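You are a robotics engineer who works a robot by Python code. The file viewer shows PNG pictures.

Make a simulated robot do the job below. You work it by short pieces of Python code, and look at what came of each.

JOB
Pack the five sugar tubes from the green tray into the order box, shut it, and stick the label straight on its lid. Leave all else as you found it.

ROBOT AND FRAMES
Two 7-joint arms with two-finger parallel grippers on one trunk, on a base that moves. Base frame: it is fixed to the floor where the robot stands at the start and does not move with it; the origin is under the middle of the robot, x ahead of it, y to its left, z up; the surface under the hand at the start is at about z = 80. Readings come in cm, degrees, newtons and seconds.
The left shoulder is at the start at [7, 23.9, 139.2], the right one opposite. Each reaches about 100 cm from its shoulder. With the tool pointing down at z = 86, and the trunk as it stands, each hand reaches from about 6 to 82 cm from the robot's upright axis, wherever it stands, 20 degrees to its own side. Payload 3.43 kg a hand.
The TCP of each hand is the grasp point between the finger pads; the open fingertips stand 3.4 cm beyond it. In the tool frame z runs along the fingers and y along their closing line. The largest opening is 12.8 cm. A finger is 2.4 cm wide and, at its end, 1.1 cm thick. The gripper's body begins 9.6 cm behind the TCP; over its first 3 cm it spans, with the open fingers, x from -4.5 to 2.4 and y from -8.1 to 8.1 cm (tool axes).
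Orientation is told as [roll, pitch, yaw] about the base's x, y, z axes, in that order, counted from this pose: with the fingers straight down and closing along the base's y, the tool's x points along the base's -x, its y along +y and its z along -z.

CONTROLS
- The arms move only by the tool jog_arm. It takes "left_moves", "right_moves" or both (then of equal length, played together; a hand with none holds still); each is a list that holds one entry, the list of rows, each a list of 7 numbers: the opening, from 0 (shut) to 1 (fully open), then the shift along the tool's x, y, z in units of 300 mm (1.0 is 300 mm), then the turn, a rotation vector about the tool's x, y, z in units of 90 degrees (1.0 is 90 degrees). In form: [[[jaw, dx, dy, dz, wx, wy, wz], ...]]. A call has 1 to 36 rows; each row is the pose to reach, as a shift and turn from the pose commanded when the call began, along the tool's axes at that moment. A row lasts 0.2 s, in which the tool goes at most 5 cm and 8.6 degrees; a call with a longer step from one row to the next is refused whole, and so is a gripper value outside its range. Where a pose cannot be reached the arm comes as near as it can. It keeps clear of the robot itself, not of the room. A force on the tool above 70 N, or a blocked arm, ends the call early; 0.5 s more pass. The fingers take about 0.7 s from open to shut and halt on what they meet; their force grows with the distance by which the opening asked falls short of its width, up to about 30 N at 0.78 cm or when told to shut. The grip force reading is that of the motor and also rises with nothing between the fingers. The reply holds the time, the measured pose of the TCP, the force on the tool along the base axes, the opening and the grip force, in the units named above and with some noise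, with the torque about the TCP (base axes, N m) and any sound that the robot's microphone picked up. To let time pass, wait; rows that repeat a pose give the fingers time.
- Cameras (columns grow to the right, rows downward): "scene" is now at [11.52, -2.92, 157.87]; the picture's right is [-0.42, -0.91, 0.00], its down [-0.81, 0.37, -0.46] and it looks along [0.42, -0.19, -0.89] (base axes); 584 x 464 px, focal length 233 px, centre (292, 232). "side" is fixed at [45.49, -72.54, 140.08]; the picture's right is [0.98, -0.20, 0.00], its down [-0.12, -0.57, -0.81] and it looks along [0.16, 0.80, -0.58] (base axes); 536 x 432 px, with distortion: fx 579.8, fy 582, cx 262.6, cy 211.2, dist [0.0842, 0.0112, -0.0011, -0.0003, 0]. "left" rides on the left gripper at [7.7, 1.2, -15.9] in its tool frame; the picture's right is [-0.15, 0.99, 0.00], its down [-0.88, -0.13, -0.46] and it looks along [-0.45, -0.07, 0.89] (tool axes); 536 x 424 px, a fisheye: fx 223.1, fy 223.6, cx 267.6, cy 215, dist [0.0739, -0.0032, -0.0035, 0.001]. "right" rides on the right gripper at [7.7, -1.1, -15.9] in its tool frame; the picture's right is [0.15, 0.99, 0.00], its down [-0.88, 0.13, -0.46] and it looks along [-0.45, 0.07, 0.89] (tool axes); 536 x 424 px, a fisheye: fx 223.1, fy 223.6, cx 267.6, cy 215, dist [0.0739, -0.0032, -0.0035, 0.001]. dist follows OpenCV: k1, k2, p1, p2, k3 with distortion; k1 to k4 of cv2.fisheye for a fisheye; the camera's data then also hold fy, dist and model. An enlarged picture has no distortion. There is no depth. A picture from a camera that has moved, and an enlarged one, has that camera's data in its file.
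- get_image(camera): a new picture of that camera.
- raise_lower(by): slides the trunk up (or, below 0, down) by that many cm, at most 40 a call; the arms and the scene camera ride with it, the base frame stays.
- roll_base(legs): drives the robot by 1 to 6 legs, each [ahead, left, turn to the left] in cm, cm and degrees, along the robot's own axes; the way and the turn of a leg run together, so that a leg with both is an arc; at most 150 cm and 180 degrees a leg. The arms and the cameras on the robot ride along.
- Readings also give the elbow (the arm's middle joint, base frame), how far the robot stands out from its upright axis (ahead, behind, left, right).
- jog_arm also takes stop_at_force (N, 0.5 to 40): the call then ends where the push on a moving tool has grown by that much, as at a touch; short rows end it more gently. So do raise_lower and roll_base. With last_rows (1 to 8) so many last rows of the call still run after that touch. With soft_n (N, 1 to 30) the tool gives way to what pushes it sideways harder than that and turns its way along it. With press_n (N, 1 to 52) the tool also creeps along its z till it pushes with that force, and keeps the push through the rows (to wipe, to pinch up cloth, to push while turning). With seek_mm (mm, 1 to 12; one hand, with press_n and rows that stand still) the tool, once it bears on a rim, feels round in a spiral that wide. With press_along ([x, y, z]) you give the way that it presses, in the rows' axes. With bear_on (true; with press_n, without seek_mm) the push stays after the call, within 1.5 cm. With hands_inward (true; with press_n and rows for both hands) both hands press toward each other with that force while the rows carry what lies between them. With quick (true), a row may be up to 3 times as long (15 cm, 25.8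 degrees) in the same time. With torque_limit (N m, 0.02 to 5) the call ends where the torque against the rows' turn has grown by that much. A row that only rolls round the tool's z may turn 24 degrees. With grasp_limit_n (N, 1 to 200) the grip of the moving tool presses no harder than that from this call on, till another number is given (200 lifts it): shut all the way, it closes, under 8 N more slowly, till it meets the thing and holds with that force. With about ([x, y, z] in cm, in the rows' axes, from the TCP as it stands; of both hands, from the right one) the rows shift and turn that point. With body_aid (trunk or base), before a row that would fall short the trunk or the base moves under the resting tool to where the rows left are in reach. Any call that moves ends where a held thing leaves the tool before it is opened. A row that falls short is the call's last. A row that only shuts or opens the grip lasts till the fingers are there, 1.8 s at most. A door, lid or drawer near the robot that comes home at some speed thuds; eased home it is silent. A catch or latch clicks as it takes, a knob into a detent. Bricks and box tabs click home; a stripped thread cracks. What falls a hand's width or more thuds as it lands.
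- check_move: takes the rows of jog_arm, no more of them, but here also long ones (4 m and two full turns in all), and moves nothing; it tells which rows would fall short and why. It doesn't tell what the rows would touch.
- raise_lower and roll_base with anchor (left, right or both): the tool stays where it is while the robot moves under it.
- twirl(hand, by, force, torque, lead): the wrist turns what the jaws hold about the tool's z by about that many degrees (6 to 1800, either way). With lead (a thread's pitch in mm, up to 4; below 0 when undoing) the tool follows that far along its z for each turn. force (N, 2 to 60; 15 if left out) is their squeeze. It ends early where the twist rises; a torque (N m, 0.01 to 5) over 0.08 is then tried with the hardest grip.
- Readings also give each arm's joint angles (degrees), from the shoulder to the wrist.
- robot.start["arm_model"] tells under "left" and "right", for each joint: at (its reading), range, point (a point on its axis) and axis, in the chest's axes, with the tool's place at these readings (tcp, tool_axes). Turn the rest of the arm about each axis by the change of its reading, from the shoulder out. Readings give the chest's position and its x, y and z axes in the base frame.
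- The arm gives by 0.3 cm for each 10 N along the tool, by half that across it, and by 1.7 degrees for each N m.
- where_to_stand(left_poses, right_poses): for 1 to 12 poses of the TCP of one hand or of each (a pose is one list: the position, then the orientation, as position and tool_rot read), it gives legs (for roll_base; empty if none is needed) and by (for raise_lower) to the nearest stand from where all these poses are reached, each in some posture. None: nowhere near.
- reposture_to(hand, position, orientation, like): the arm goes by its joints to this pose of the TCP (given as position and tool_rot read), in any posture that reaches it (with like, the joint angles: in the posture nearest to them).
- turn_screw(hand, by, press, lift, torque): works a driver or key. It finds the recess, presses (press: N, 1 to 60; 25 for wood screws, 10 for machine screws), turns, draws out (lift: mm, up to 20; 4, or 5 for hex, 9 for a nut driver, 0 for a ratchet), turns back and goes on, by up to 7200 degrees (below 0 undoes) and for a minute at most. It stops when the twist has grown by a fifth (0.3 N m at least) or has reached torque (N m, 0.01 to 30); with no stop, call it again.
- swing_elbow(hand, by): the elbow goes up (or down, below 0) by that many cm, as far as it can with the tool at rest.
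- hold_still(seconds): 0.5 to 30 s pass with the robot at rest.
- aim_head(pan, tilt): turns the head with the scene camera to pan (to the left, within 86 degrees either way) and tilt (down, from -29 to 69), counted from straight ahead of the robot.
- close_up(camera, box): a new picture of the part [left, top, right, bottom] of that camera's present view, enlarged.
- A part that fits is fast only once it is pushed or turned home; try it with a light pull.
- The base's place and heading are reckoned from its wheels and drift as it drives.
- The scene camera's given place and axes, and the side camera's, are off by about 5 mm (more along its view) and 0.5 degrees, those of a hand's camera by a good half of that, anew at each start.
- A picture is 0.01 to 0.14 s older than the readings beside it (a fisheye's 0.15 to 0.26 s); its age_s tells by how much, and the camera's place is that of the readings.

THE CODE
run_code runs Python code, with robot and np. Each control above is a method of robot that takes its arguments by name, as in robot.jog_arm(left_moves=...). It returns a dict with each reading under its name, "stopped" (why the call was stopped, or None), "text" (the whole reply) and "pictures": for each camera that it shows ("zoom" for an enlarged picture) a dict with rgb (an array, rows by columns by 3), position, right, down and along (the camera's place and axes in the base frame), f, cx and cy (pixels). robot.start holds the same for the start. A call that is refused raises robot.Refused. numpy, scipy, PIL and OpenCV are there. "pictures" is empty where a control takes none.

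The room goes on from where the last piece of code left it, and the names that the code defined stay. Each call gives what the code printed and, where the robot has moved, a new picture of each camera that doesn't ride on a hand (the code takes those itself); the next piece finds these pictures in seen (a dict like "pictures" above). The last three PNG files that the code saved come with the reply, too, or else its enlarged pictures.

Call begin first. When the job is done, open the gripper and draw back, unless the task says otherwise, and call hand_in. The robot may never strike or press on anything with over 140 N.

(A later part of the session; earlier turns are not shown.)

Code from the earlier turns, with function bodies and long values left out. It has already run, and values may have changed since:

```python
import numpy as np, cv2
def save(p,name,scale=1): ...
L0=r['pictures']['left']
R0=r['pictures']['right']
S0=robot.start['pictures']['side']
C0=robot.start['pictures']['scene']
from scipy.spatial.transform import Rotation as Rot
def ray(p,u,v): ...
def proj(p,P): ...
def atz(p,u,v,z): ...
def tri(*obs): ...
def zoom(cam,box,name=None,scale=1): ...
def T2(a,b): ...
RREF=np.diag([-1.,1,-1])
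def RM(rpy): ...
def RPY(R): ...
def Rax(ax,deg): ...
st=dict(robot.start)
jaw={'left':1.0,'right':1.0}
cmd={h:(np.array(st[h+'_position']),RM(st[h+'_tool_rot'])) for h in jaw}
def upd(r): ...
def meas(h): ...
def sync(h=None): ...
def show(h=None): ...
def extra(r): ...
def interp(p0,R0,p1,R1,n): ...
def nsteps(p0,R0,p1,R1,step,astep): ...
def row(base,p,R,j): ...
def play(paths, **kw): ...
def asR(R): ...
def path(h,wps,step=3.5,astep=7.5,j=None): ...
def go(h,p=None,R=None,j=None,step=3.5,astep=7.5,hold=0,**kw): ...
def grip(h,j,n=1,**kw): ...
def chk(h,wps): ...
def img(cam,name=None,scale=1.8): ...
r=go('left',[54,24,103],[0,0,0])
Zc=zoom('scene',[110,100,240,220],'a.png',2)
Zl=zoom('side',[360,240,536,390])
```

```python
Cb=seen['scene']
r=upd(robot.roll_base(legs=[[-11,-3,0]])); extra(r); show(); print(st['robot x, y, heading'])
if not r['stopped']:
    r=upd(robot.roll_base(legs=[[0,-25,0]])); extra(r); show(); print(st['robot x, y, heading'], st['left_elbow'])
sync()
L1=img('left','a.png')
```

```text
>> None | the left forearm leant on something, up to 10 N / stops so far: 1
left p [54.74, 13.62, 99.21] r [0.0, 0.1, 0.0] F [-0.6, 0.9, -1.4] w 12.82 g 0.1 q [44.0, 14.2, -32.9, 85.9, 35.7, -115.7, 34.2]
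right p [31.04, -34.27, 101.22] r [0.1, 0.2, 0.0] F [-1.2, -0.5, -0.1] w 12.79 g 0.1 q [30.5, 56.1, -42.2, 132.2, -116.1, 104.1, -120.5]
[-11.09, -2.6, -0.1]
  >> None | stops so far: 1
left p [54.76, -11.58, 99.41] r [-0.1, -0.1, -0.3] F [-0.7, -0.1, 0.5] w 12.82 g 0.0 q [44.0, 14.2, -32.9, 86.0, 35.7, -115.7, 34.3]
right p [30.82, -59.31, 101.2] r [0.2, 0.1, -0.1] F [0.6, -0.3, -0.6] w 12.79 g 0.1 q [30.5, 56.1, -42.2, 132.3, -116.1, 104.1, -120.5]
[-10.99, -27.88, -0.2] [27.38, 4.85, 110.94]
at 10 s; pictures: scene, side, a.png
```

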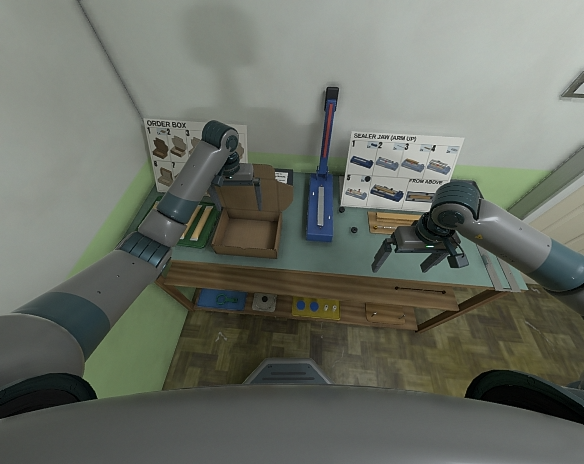

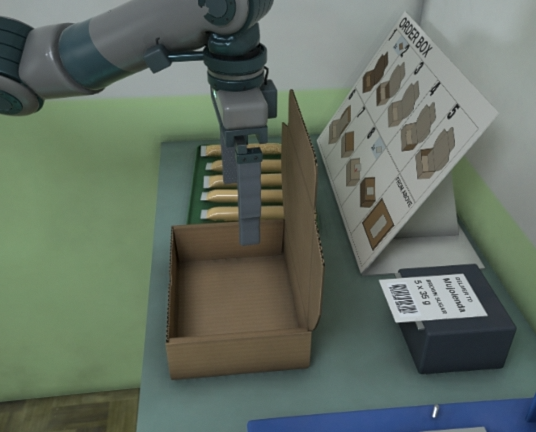

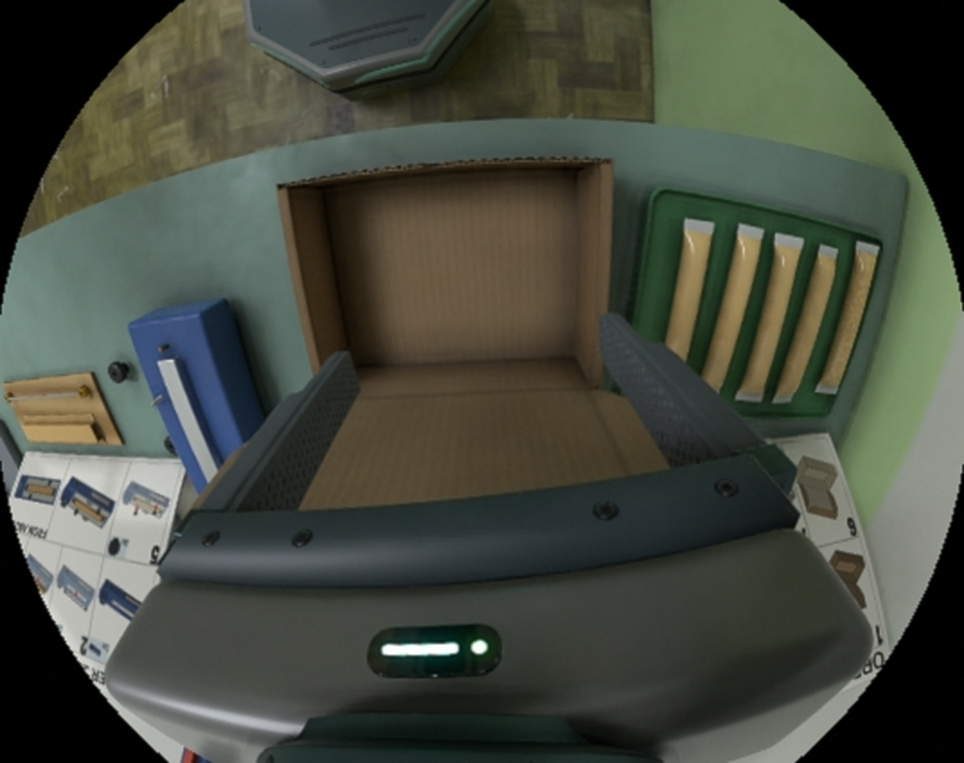

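```python
C1=seen['scene']
print('sealer tip',tri((C1,332,88),(C0,303,38)), tri((C1,332,88),(Cb,424,104)))
r=upd(robot.roll_base(legs=[[10,0,0]],anchor='left')); extra(r); show(); print(st['robot x, y, heading'], st['left_elbow'])
sync()
AM=robot.start['arm_model']
def fk(h,q,chest=None):
    m=AM[h]; R=np.eye(3); t=np.zeros(3); pts=[]
    for i in range(7):
        p=np.array(m['point'][i]); pts.append(R@p+t)
        Ri=Rax(m['axis'][i],q[i]-m['at'][i])
        t=R@(p-Ri@p)+t; R=R@Ri
    cp,cA=chest if chest else (np.array(st['chest position']),np.array(st['chest axes']).T)
    return cA@(R@np.array(m['tcp'])+t)+cp, cA@R@np.array(m['tool_axes']).T, [cA@p+cp for p in pts]
for h in jaw:
    p,R,pts=fk(h,st[h+'_joint angles']); print(p,RPY(R),pts[3],st[h+'_elbow'])
def wallgap(): 
    e=st['left_elbow']; return 43.6-0.085*e[0]-e[1]-7.7
print(wallgap())
```

```text
sealer tip (array([ 87.58, -41.94, 121.73]), [0.21, 0.21]) (array([ 87.75, -41.96, 121.45]), [0.02, 0.02])
  >> None | stops so far: 1
left p [54.62, -11.38, 99.26] r [-0.1, -0.1, -0.3] F [2.0, 0.3, 0.0] w 12.82 g 0.0 q [40.5, 25.4, -43.9, 107.2, 49.3, -115.5, 53.4]
right p [40.79, -59.2, 101.24] r [0.1, 0.1, -0.1] F [0.3, 0.5, 0.2] w 12.79 g 0.1 q [30.5, 56.1, -42.2, 132.3, -116.1, 104.1, -120.5]
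[-0.94, -27.88, 0.0] [33.57, 12.46, 110.56]
[ 54.22 -11.21  99.58] [-0.07 -0.3  -0.22] [ 33.61  12.53 110.48] [33.57, 12.46, 110.56]
[ 40.34 -59.05 101.51] [ 0.09 -0.11 -0.04] [ 21.01 -86.01 118.21] [21.12, -85.97, 118.16]
20.58655
at 12 s; pictures: scene, side
```

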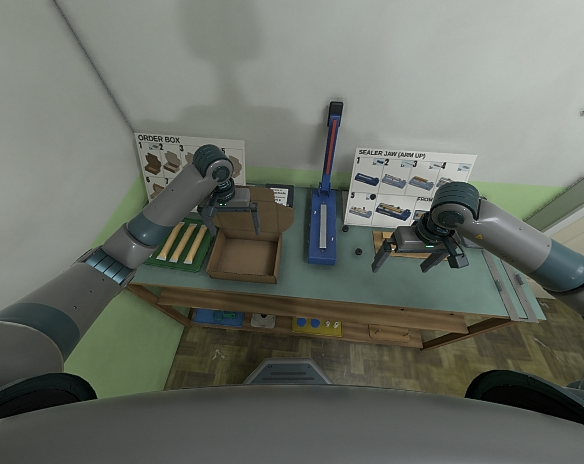

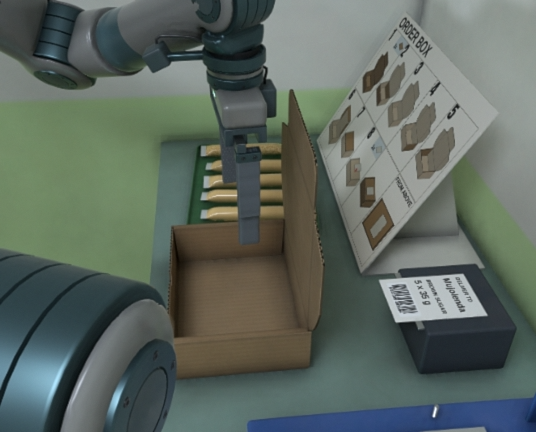

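```python
def gog(h,wps,step=3.5,astep=7.5,j=None,mingap=5,**kw):
    pa=path(h,wps,step,astep,j); i=0; r=None
    while i<len(pa):
        g=wallgap() if h=='left' else 99
        n=36 if h!='left' else int(max(1,min(8,(g-3)//4)))
        r=play({h:pa[i:i+n]},**kw); i+=n
        if r['stopped']: raise Exception('stopped '+r['stopped'])
        if h=='left' and wallgap()<mingap and wallgap()<g-0.05: show(h); raise Exception('elbow near wall %.1f'%wallgap())
    return r
gog('right',[([36,-62,92],[0,0,0])],j=0.0); show('right')
upd(robot.aim_head(pan=25,tilt=55))
La=img('left'); Za=zoom('left',[130,60,370,250],'a.png',2)
gog('left',[([52,-6,99],[0,0,-50])]); show('left'); print(wallgap())
Lb=img('left','b.png')
```

```text
>> None | right joints allow a turn about the tool's z of: [320.0, -50.0] / stops so far: 1
right p [35.9, -61.93, 92.11] r [0.1, 0.3, -0.1] F [-0.8, 0.2, 0.3] w 0.0 g 24.1 q [19.2, 62.6, -49.0, 130.4, -126.9, 88.0, -122.9]
  >> None | left joints allow a turn about the tool's z of: [210.0, -140.0] / stops so far: 1
  >> None | left joints allow a turn about the tool's z of: [200.0, -160.0] / stops so far: 1
  >> None | left joints allow a turn about the tool's z of: [190.0, -170.0] / stops so far: 1
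left p [51.87, -5.93, 99.15] r [-0.1, -0.1, -50.0] F [0.1, -0.3, 0.7] w 12.82 g 0.0 q [51.4, 41.9, -63.9, 112.9, 63.5, -98.6, 12.5]
10.39885
at 19 s; pictures: scene, side, a.png, b.png
```

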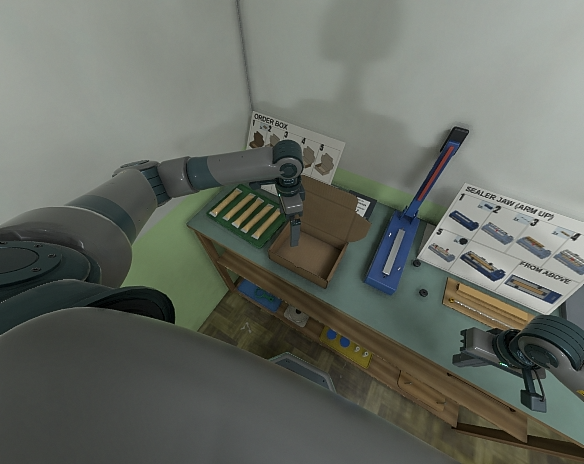

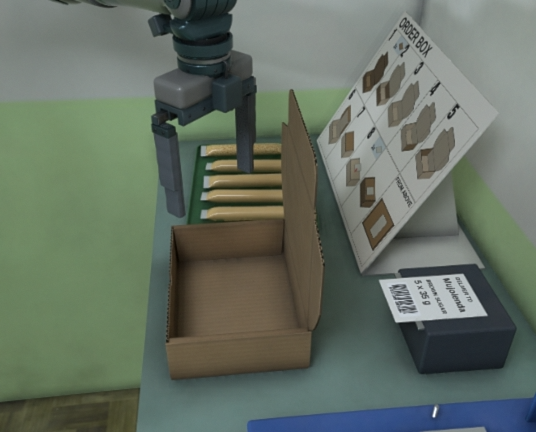

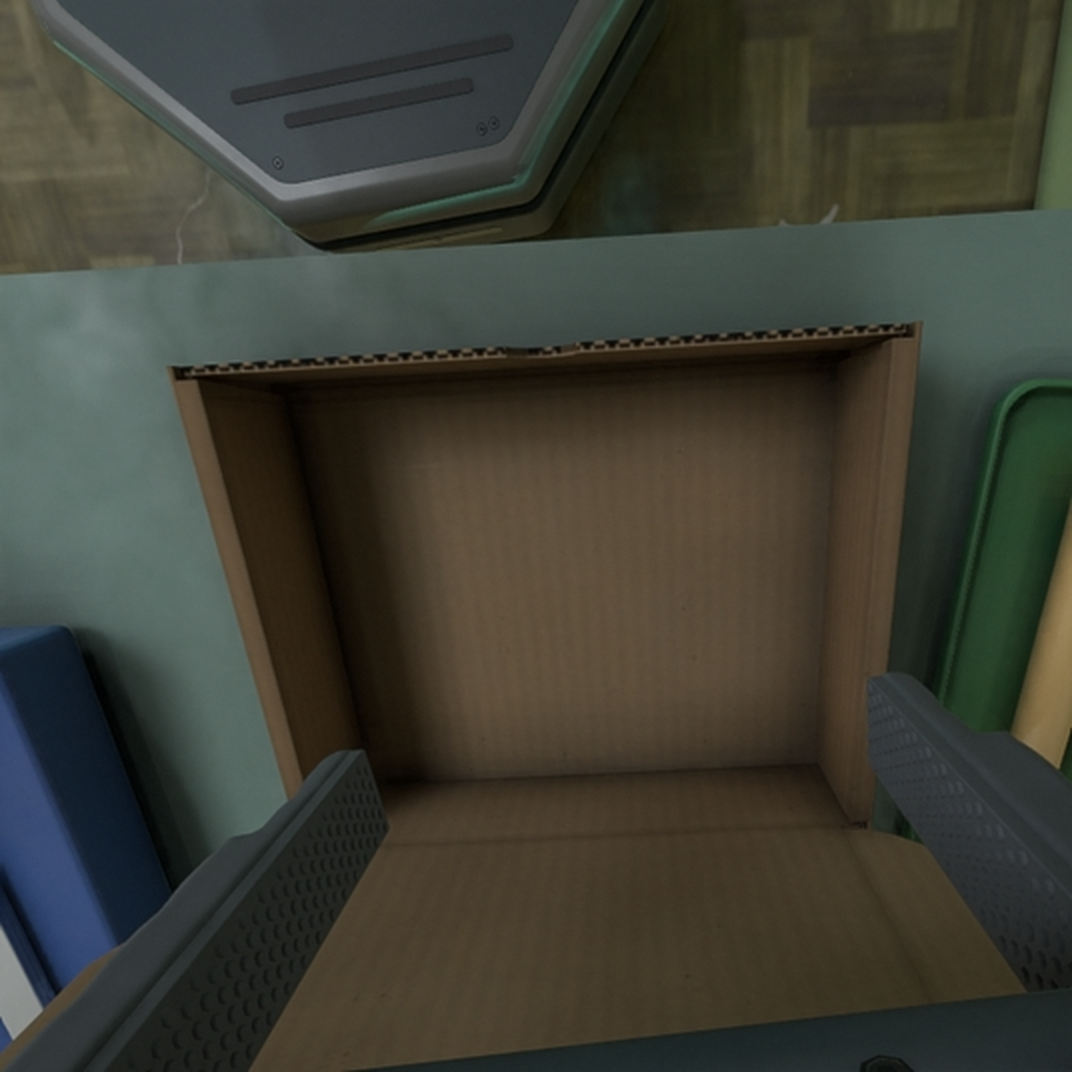

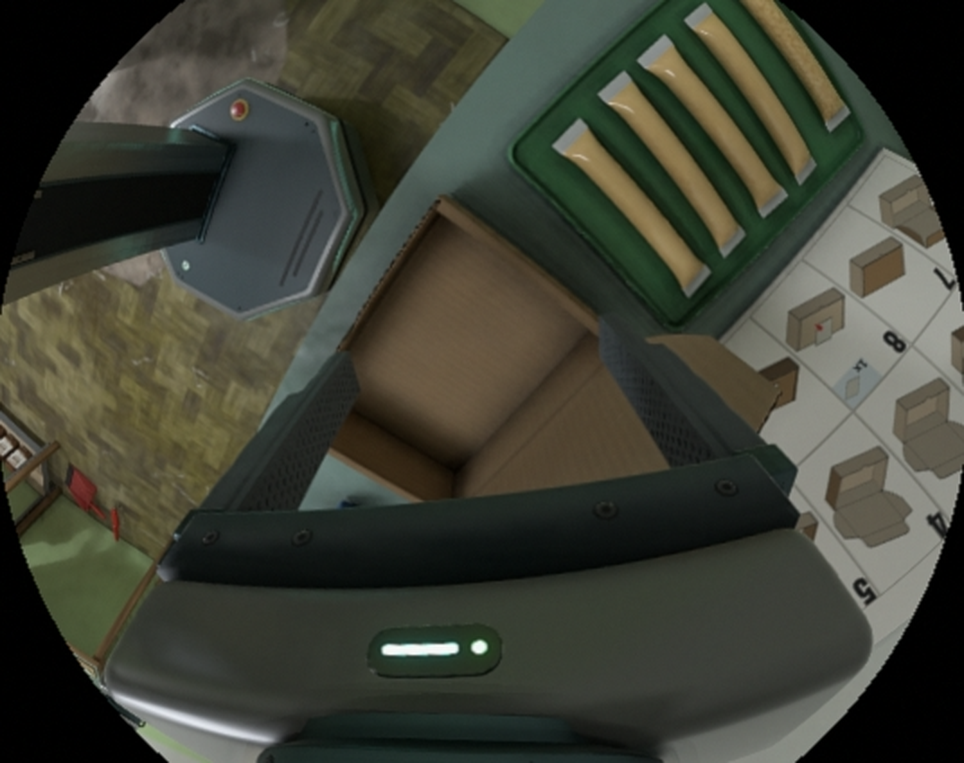

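```python
_,_,pts=fk('left',st['left_joint angles'])
print([p.round(1) for p in pts]); S=pts[1]; 
l1=np.linalg.norm(pts[3]-pts[1]); l2=np.linalg.norm(pts[5]-pts[3]); print(l1,l2, st['left_elbow'], st['chest position'])
def worst(S,W):
    d=np.linalg.norm(W-S)
    if d>l1+l2: return None
    u=(W-S)/d; a=(l1**2-l2**2+d*d)/(2*d); r=np.sqrt(l1**2-a*a); n=np.array([0.085,1,0])
    return round(43.6-7.7-(n@(S+a*u)+r*np.linalg.norm(n-(n@u)*u)),1)
for bx,by,bz in [(-1,-28,0),(-1,-35,0),(-1,-40,0),(-5,-35,0),(-1,-40,-8),(-8,-30,0),(-12,-25,0)]:
    Sx=S+np.array([bx+0.94,by+27.88,bz])
    print(bx,by,bz,[worst(Sx,np.array(W)) for W in [(62,28,107),(62,28,117),(60,16,107),(58,16,119),(59,6,107),(54,6,119),(52,-3,119),(54,-12,107)]])
print(tri((Za,922/2,321/2),(Lb,441/1.8,195/1.8)))
for z in (86.6,86.9): print(z,[atz(Za,u/2,v/2,z) for u,v in [(922,321),(168,367),(868,826)]])
print([atz(Za,u/2,v/2,80.4) for u,v in [(836,362),(290,392),(818,764)]], atz(Lb,458/1.8,466/1.8,80.4))
```

```text
[array([  5.9, -11.4, 139. ]), array([  6. ,  -3.8, 139. ]), array([ 13.5,   4.8, 133.1]), array([ 33.4,  22.6, 119.1]), array([ 41. ,  14.3, 119.3]), array([ 51.4,  -5.8, 122.8]), array([ 51.5,  -5.8, 117.3])]
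42.965965028492555 33.81592824981414 [33.19, 22.68, 118.95] [-0.57, -27.87, 139.02]
-1 -28 0 [np.float64(7.1), np.float64(3.4), np.float64(6.9), np.float64(2.6), np.float64(9.5), np.float64(4.1), np.float64(7.7), np.float64(17.0)]
-1 -35 0 [np.float64(15.9), np.float64(10.7), np.float64(12.8), np.float64(8.3), np.float64(14.1), np.float64(8.8), np.float64(11.2), np.float64(19.5)]
-1 -40 0 [None, np.float64(17.0), np.float64(17.5), np.float64(12.8), np.float64(17.9), np.float64(12.6), np.float64(14.2), np.float64(21.7)]
-5 -35 0 [None, np.float64(15.1), np.float64(16.2), np.float64(10.7), np.float64(17.0), np.float64(10.7), np.float64(13.1), np.float64(21.7)]
-1 -40 -8 [np.float64(18.0), np.float64(14.5), np.float64(14.7), np.float64(11.7), np.float64(15.5), np.float64(11.6), np.float64(13.2), np.float64(19.6)]
-8 -30 0 [None, np.float64(12.7), np.float64(14.7), np.float64(8.6), np.float64(16.0), np.float64(9.0), np.float64(12.0), np.float64(21.7)]
-12 -25 0 [None, np.float64(14.1), np.float64(15.8), np.float64(8.0), np.float64(17.1), np.float64(8.7), np.float64(12.2), np.float64(23.2)]
(array([45.43, -0.67, 86.02]), [0.13, 0.13])
86.6 [array([45.59, -0.88, 86.6 ]), array([ 43.28, -24.47,  86.6 ]), array([63.12, -2.74, 86.6 ])]
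86.9 [array([45.6 , -0.98, 86.9 ]), array([ 43.32, -24.32,  86.9 ]), array([62.95, -2.82, 86.9 ])]
[array([46.16, -2.1 , 80.4 ]), array([ 44. , -23.2,  80.4]), array([62.87, -3.47, 80.4 ])] [ 59.77 -23.86  80.4 ]
at 19 s; pictures: none, as the robot has not moved
```

```python
r=upd(robot.roll_base(legs=[[0,-5,0]])); extra(r); sync(); print(st['robot x, y, heading'],wallgap())
_ex=extra
def extra(r):
    ks=set(robot.start.keys())
    out=[l for l in r['text'].split('\n') if l.split(':')[0] not in ks and 'joints allow a turn' not in l and not l.startswith('stops so far')]
    if out or r['stopped']: print('  >>',r['stopped'],'|',' / '.join(out))
gog('left',[([52,-12,99],[0,0,-5.5])]); robot.hold_still(seconds=0.5)
Za=zoom('left',[130,60,370,250],'a.png',2)
gog('left',[([52,12,99],[0,0,-5.5]),([59,16,96],None)]); show('left'); print(wallgap()); robot.hold_still(seconds=0.5)
Lb=img('left'); Zb=zoom('left',[130,40,410,260],'b.png',2)
```

```text
>> None | stops so far: 1
[-1.07, -32.84, 0.0] 15.570549999999997
left p [58.98, 16.05, 95.93] r [0.2, -0.1, -5.7] F [0.2, -0.3, 0.3] w 12.82 g 0.0 q [48.0, 56.8, -55.3, 84.6, 68.5, -85.7, 16.1]
8.170900000000003
at 33 s; pictures: scene, side, a.png, b.png
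```

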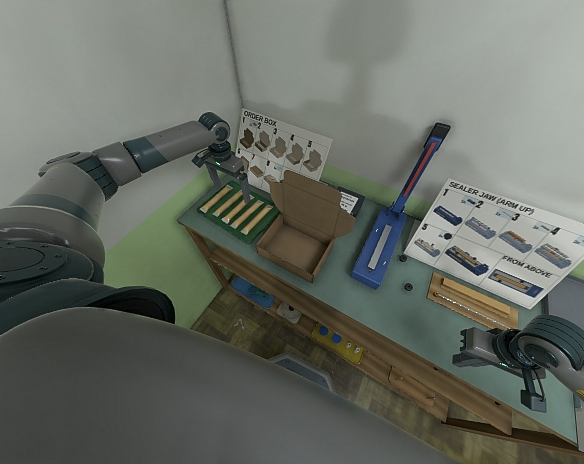

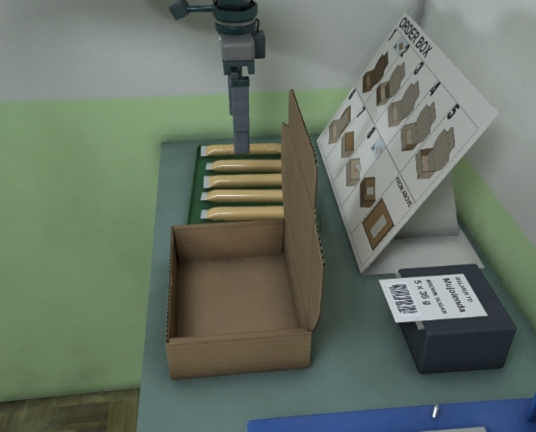

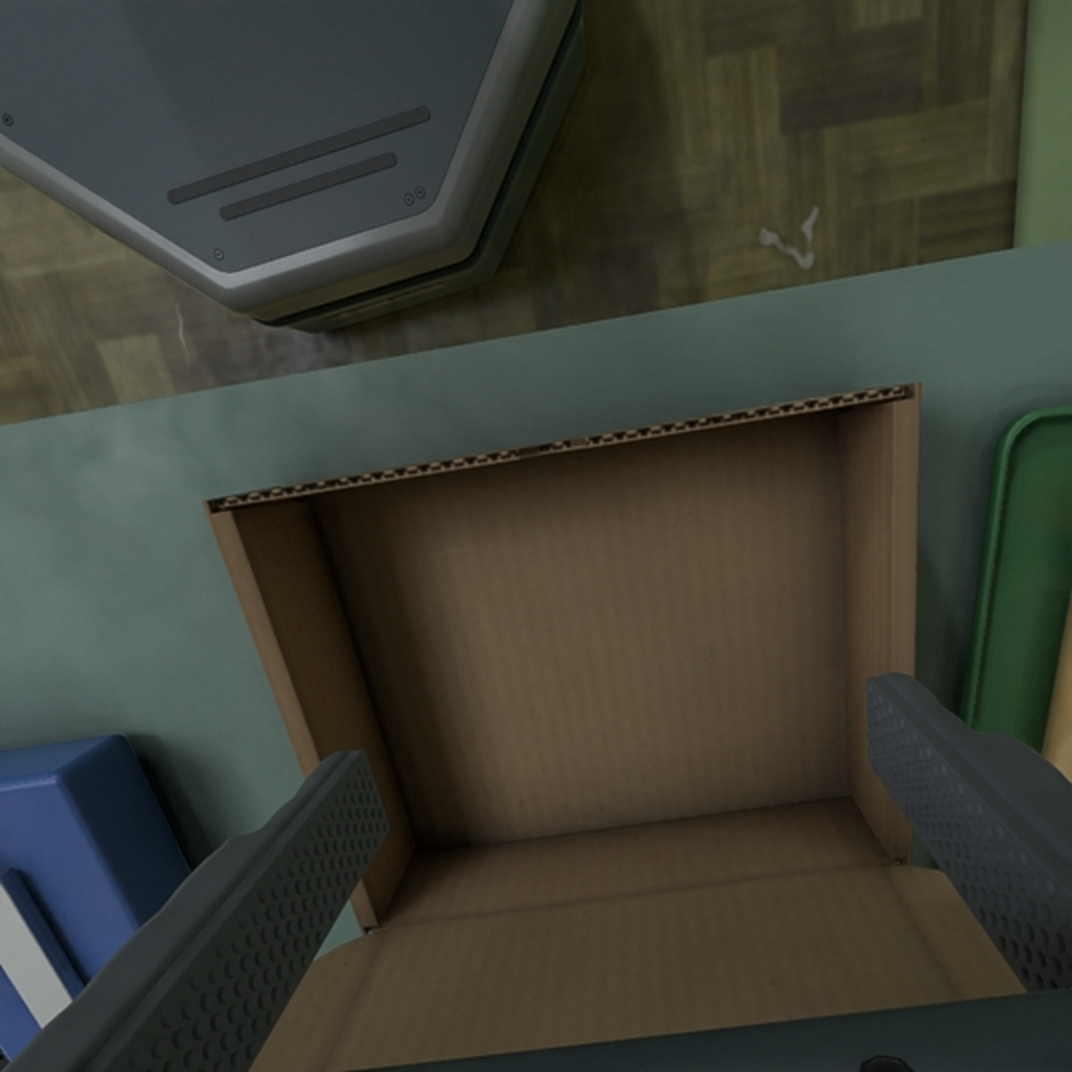

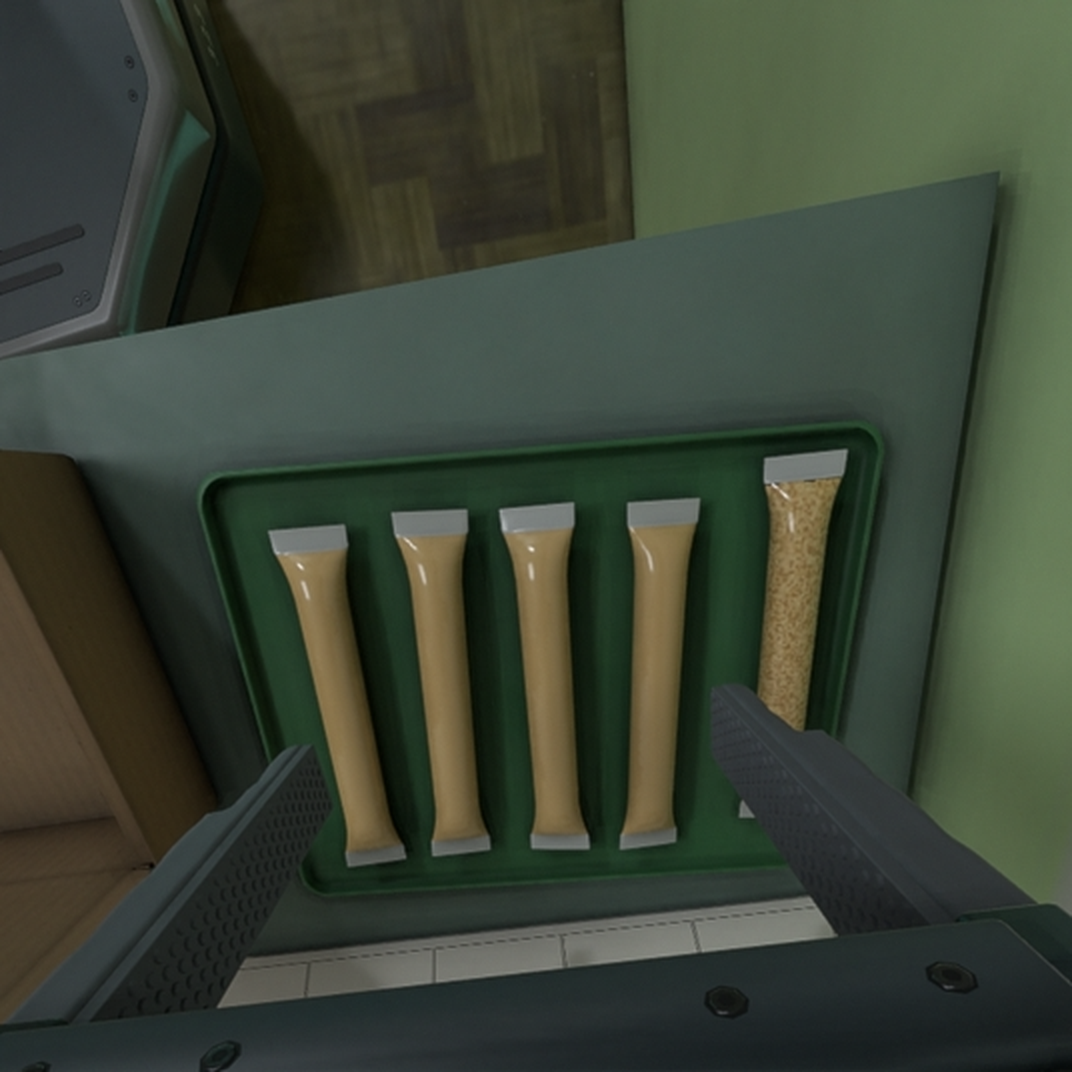

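```python
p,R=meas('left')
for x in (-1.2,1.2):
    for y in (-6.41,6.41): print(x,y,proj(Zb,p+R@np.array([x,y,3.4]))*2)
ends=[((307,528),(376,863)),((430,511),(461,853)),((537,505),(560,849)),((663,500),(648,845)),((806,453),(770,815))]
tubes=[]
for a,b in ends:
    A=atz(Zb,a[0]/2,a[1]/2,81.4);B=atz(Zb,b[0]/2,b[1]/2,81.4); d=B-A
    tubes.append(((A+B)/2,np.degrees(np.arctan2(d[1],d[0])))); print(A,B,np.linalg.norm(d).round(2),tubes[-1])
print('seal w',np.linalg.norm(atz(Zb,499/2,508/2,81.4)-atz(Zb,574/2,503/2,81.4)),'body',np.linalg.norm(atz(Zb,522/2,680/2,81.4)-atz(Zb,573/2,678/2,81.4)))
print(tri((Za,905/2,864/2),(Zb,150/2,868/2)), tri((Za,852/2,796/2),(Zb,108/2,815/2)))
for z in (86.3,86.6,86.9): print(z,[atz(Za,u/2,v/2,z) for u,v in [(920,382),(204,501),(363,935),(908,864)]])
print([atz(Za,u/2,v/2,80.3) for u,v in [(836,410),(310,500),(414,850),(852,796)]])
```

```text
-1.2 -6.41 [348.88 800.94]
-1.2 6.41 [717.69 751.03]
1.2 -6.41 [329.1  737.63]
1.2 6.41 [717.21 682.21]
[50.79  8.08 81.4 ] [68.42  4.81 81.4 ] 17.93 (array([59.6 ,  6.44, 81.4 ]), np.float64(-10.491980879130749))
[51.48 13.66 81.4 ] [68.99  9.81 81.4 ] 17.92 (array([60.24, 11.74, 81.4 ]), np.float64(-12.425248857180803))
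[52.42 18.34 81.4 ] [70.14 15.41 81.4 ] 17.96 (array([61.28, 16.88, 81.4 ]), np.float64(-9.39593219954661))
[53.6 23.8 81.4] [71.13 20.37 81.4 ] 17.86 (array([62.36, 22.09, 81.4 ]), np.float64(-11.069996468830286))
[53.3  30.03 81.4 ] [70.87 27.31 81.4 ] 17.78 (array([62.08, 28.67, 81.4 ]), np.float64(-8.79206825163772))
seal w 3.3366702548115494 body 2.56296464819946
(array([62.72, -3.03, 87.33]), [0.01, 0.01]) (array([60.02, -4.52, 85.96]), [0.16, 0.16])
86.3 [array([45.51, -0.75, 86.3 ]), array([ 43.18, -24.62,  86.3 ]), array([ 61.15, -26.42,  86.3 ]), array([63.43, -2.64, 86.3 ])]
86.6 [array([45.5 , -0.84, 86.6 ]), array([ 43.19, -24.46,  86.6 ]), array([ 60.98, -26.25,  86.6 ]), array([63.23, -2.72, 86.6 ])]
86.9 [array([45.48, -0.94, 86.9 ]), array([ 43.2 , -24.31,  86.9 ]), array([ 60.8 , -26.08,  86.9 ]), array([63.03, -2.8 , 86.9 ])]
[array([45.94, -2.05, 80.3 ]), array([ 43.97, -23.42,  80.3 ]), array([ 60.46, -25.28,  80.3 ]), array([62.87, -3.4 , 80.3 ])]
at 33 s; pictures: none, as the robot has not moved
```

```python
BO=np.array([53.15,-13.55,0]); BY=-5.65
def BP(u,v,z): return BO+Rax([0,0,1],BY)@np.array([u,v,z],float)
def toB(P): return Rax([0,0,1],-BY)@(np.array(P,float)-BO)
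def BR(R): return Rax([0,0,1],BY)@asR(R)
def pickpose(i,off=0):
    c,y=tubes[i]; return c+Rax([0,0,1],y)@np.array([-off,0,0]),y
c,y=pickpose(0,1.5)
gog('left',[([c[0]-2,c[1]+3,94],[0,0,y]),([c[0],c[1],88.5],None)],j=4.3/12.8); robot.hold_still(seconds=0.5); show('left'); print(wallgap())
Z=zoom('left',[170,90,370,270],'a.png',1.6)
p,R=meas('left'); print(proj(Z,[p[0],p[1],81.4])*1.6)
zoom('side',[180,60,340,240],'b.png',1.6);
```

```text
left p [58.03, 6.53, 88.41] r [0.3, 0.1, -10.3] F [0.0, -0.2, 0.6] w 4.34 g 0.1 q [44.0, 49.2, -59.8, 87.2, 61.8, -81.7, 22.0]
11.538750000000004
[412.55 466.97]
at 37 s; pictures: scene, side, a.png, b.png
```

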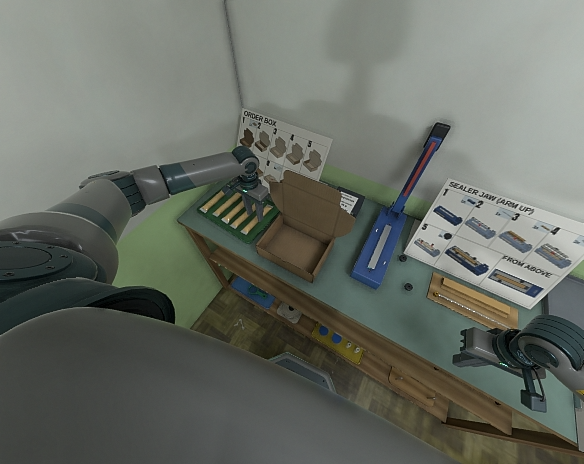

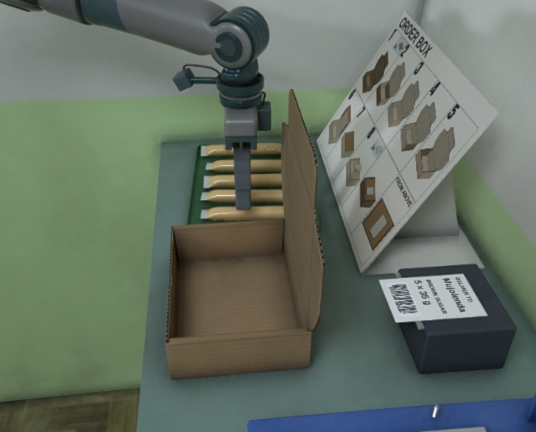

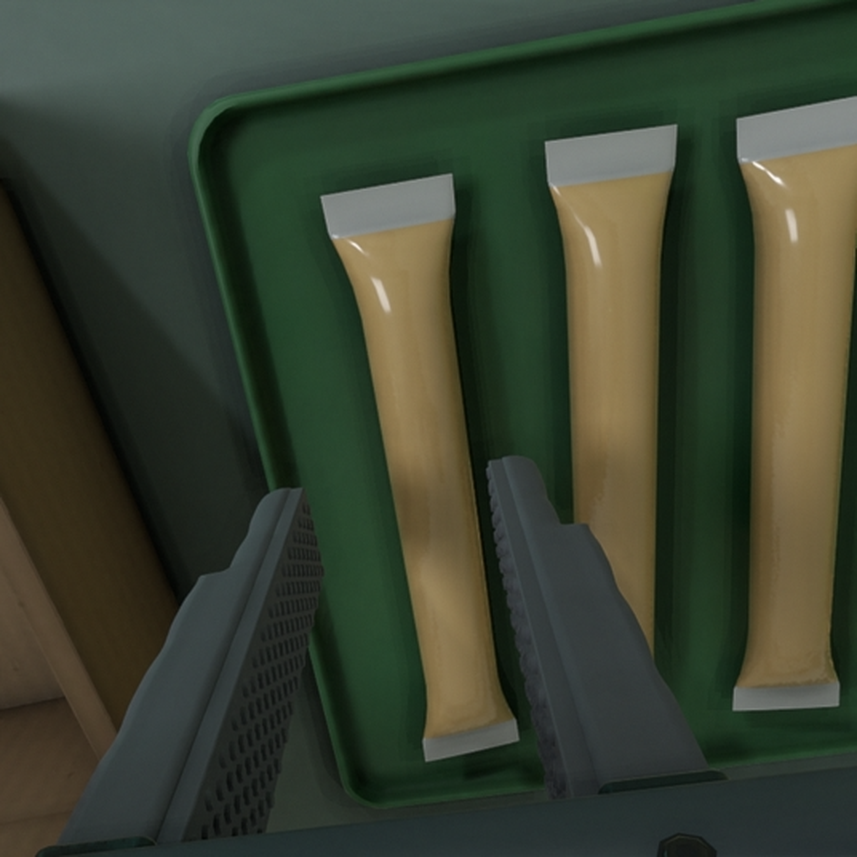

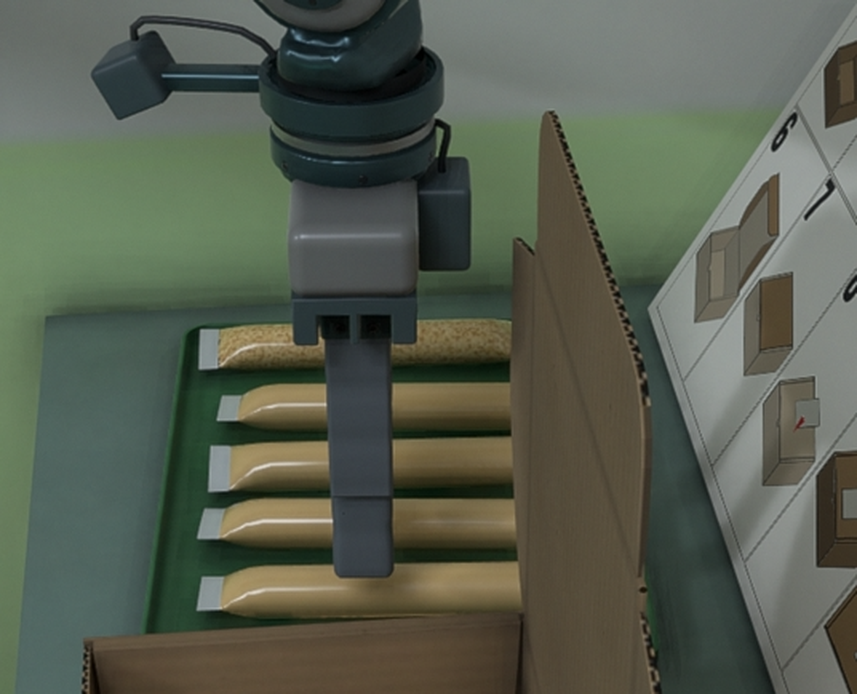

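```python
print(tri((Z,387/1.6,185/1.6),(Zb,307/2,528/2)),tri((Z,471/1.6,751/1.6),(Zb,376/2,863/2)))
A=atz(Z,387/1.6,185/1.6,81.4);B=atz(Z,471/1.6,751/1.6,81.4); print(A,B)
for x in (-1.2,1.2):
    for yy in (-2.17,2.17): print(x,yy,proj(Z,p+R@np.array([x,yy,3.4]))*1.6)
go('left',[c[0],c[1]+0.45,85.5]); show('left')
r=go('left',[c[0],c[1]+0.45,83.2],step=0.3,stop_at_force=3); show('left')
Z=zoom('left',[170,90,370,270],'a.png',1.6)
```

```text
(array([50.82,  8.35, 82.26]), [0.02, 0.02]) (array([67.91,  5.2 , 82.2 ]), [0.06, 0.06])
[50.85  8.32 81.4 ] [68.47  5.1  81.4 ]
-1.2 -2.17 [337.33 567.23]
-1.2 2.17 [503.41 544.98]
1.2 -2.17 [318.74 480.82]
1.2 2.17 [493.52 456.06]
left p [58.06, 7.03, 85.19] r [0.1, 0.0, -10.4] F [1.1, 0.0, 0.6] w 4.34 g 0.1 q [42.3, 47.8, -60.2, 83.4, 60.7, -78.5, 19.9]
  >> stopped in row 8 (left hand): the force on the tool changed by as much as was asked; the commanded pose now lies on the row's line, as far along as the tool got | stopped in row 8 (left hand): the force on the tool changed by as much as was asked; the commanded pose now lies on the row's line, as far along as the tool got
left p [58.12, 7.16, 83.76] r [0.1, 0.0, -10.4] F [-0.5, -0.1, 0.7] w 4.34 g 0.1 q [41.5, 46.8, -60.3, 81.2, 60.1, -77.0, 18.9]
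at 40 s; pictures: scene, side, a.png
```

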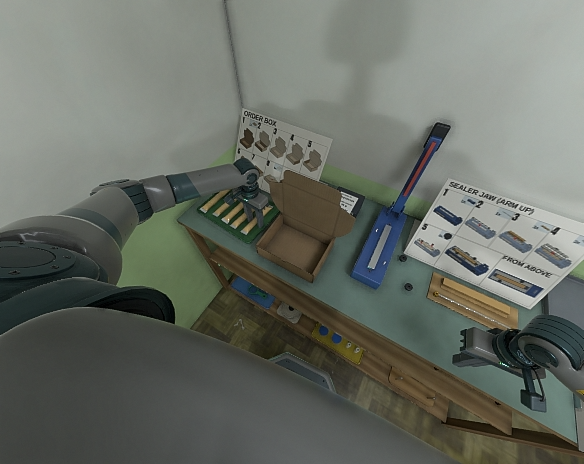

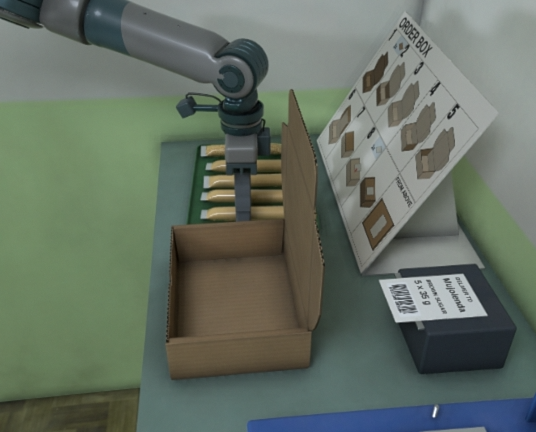

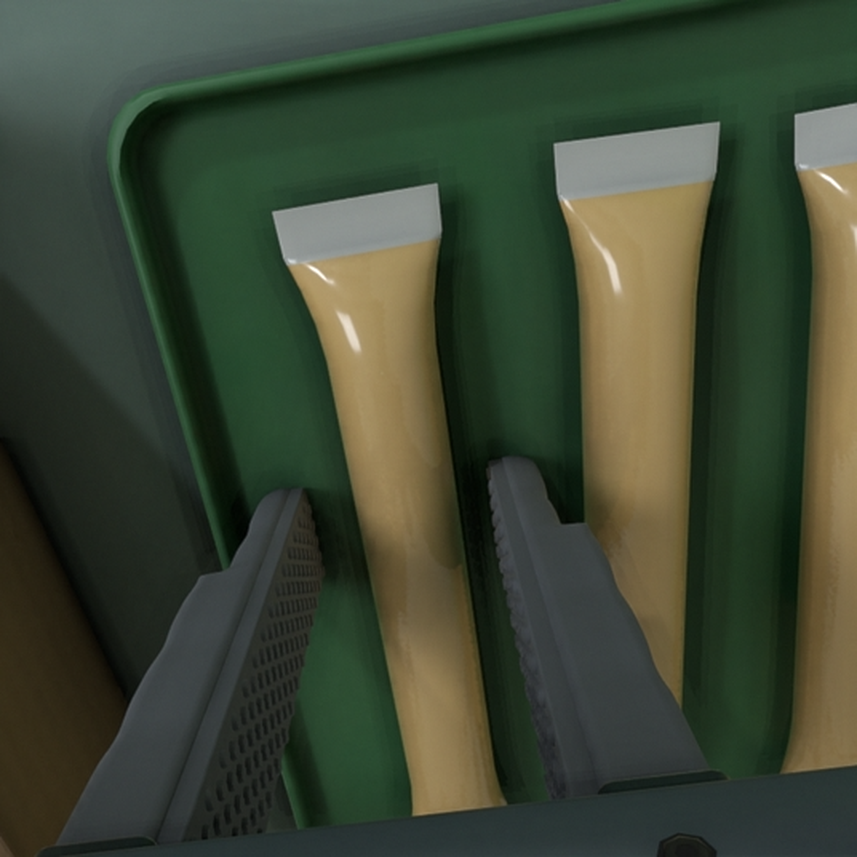

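```python
go('left',[c[0],c[1]+0.5,84.05],[0,0,y])
grip('left',0,grasp_limit_n=8); show('left')
gog('left',[([c[0]-1,c[1]+0.6,88],None),([50,7,95],None)],step=2.5); show('left')
gog('left',[([49.5,0,95],[0,0,-60]),(BP(-3,1.5,95),[0,0,-90+BY])],step=2.5); show('left'); print(wallgap())
robot.hold_still(seconds=0.5)
Z=zoom('left',[130,60,400,300],'a.png',1.6)
```

```text
>> None | left_mean force: [0.03, 0.02, 0.06] / right_mean force: [-0.22, 0.0, -0.11]
left p [58.05, 7.19, 84.14] r [-0.2, 0.0, -10.8] F [0.3, 0.2, -0.7] w 2.25 g 7.3 q [41.7, 47.1, -60.1, 81.3, 60.6, -77.1, 18.2]
left p [49.88, 7.09, 95.13] r [-0.2, -0.1, -10.8] F [0.8, 0.5, -1.3] w 2.25 g 8.2 q [40.2, 60.5, -56.1, 108.3, 65.3, -86.1, 30.8]
left p [50.24, -11.79, 95.09] r [-0.1, 0.1, -95.5] F [0.7, 1.0, -0.1] w 2.25 g 8.0 q [51.8, 42.2, -71.6, 112.8, 61.3, -92.5, -30.1]
15.4846
at 55 s; pictures: scene, side, a.png
```

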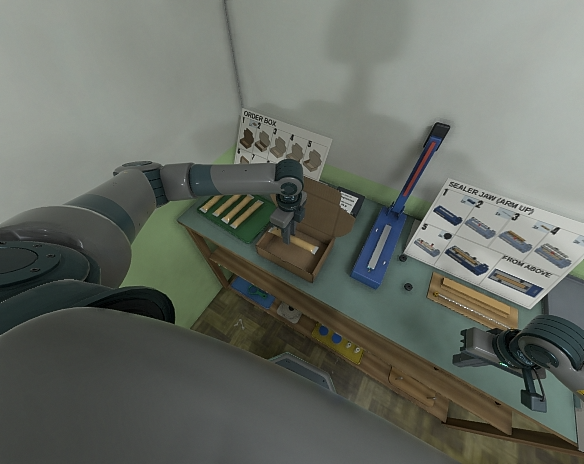

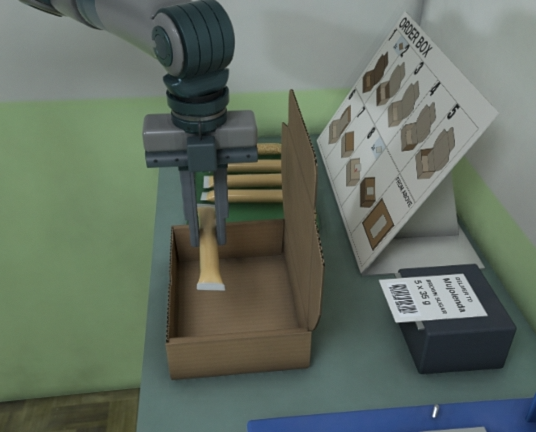

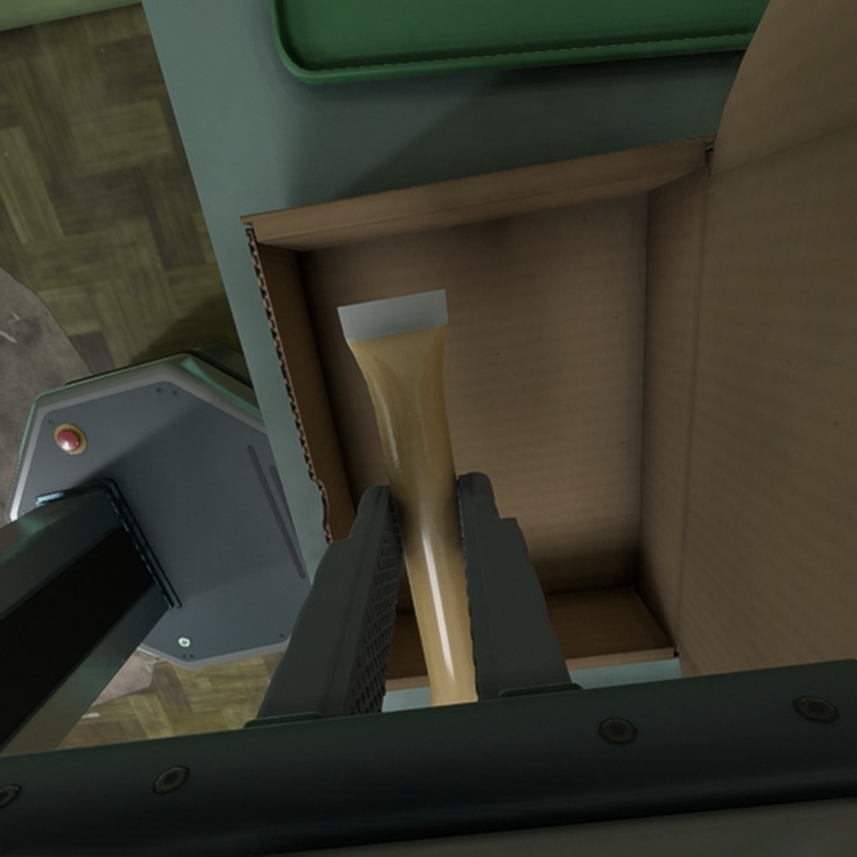

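```python
print([toB(atz(Z,u/1.6,v/1.6,86.8)) for u,v in [(242,217),(712,140),(678,657)]], [toB(atz(Z,u/1.6,v/1.6,80.35)) for u,v in [(298,252),(647,192),(636,588)]])
def Rpl(th): return Rax([0,0,1],BY)@Rax([0,1,0],-th)@RM([0,0,-90])
def tcp_for(Pt,R,d=2.65): return np.array(Pt)-R@np.array([0,0,d])
R=Rpl(20)
gog('left',[(tcp_for(BP(3,1.5,88.5),R),R),(tcp_for(BP(5.2,1.5,83.3),R),R)],step=2); show('left')
Z=zoom('left',[130,60,400,300],'a.png',1.6)
zoom('side',[150,150,350,390],'b.png',1.6);
```

```text
[array([-9.13, 12.14, 86.8 ]), array([ 8.29, 12.  , 86.8 ]), array([  8.32, -11.27,  86.8 ])] [array([-8.75, 11.13, 80.35]), array([ 8.16, 11.18, 80.35]), array([  8.06, -10.63,  80.35])]
left p [57.51, -12.39, 85.92] r [20.1, -0.2, -95.8] F [-0.7, -0.2, -0.4] w 2.25 g 8.4 q [43.5, 39.9, -74.3, 103.2, 35.3, -71.4, -31.0]
at 59 s; pictures: scene, side, a.png, b.png
```

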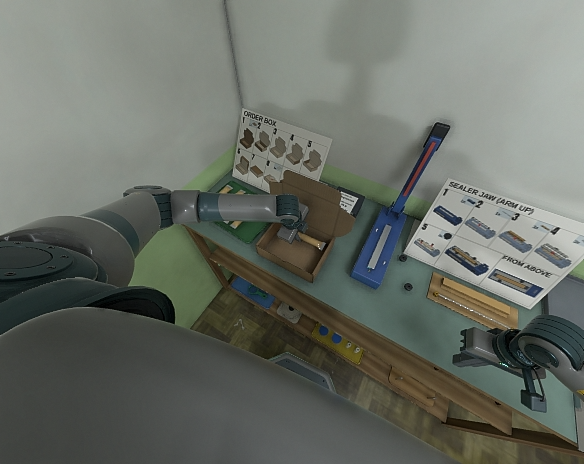

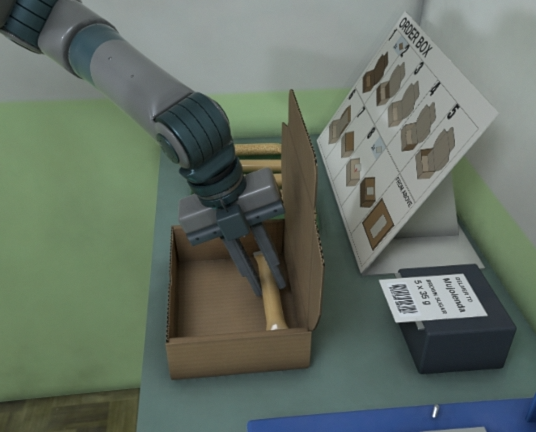

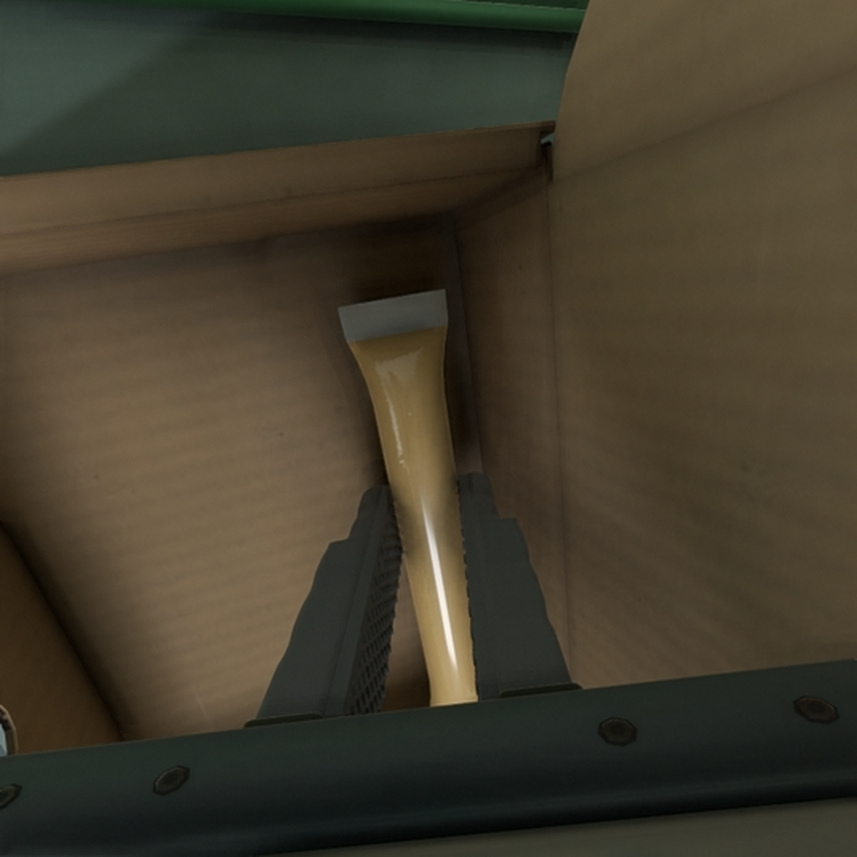

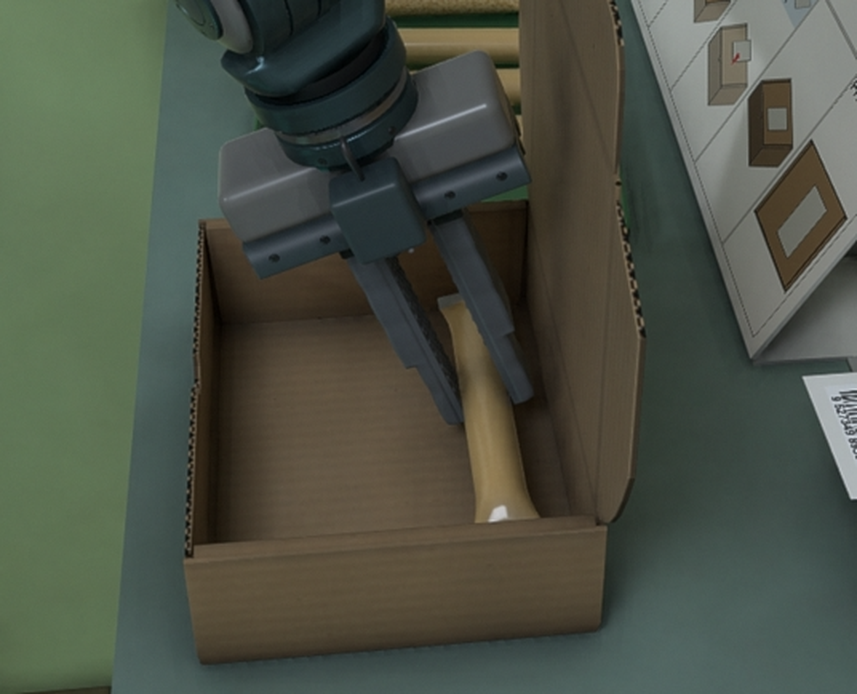

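```python
BO=BP(-0.2,0.25,0)
go('left',tcp_for(BP(5.1,1.45,82.15),R),step=0.6); show('left')
grip('left',3.0/12.8,n=3); show('left')
go('left',tcp_for(cmd['left'][0],R,9),step=1.5)
Z=zoom('left',[130,60,400,300],'a.png',1.6)
zoom('side',[150,150,350,390],'b.png',1.6);
```

```text
left p [57.19, -12.12, 84.66] r [20.1, -0.2, -95.8] F [-0.1, -0.4, -0.5] w 2.25 g 7.4 q [42.5, 39.8, -74.6, 102.2, 34.4, -70.1, -31.0]
  >> None | left_mean force: [0.01, 0.28, -0.01] / right_mean force: [0.39, 0.01, -0.2]
left p [57.14, -12.12, 84.67] r [20.1, -0.1, -95.8] F [0.6, -0.7, -1.0] w 2.99 g 0.0 q [42.5, 39.8, -74.6, 102.2, 34.5, -70.2, -31.0]
at 62 s; pictures: scene, side, a.png, b.png
```

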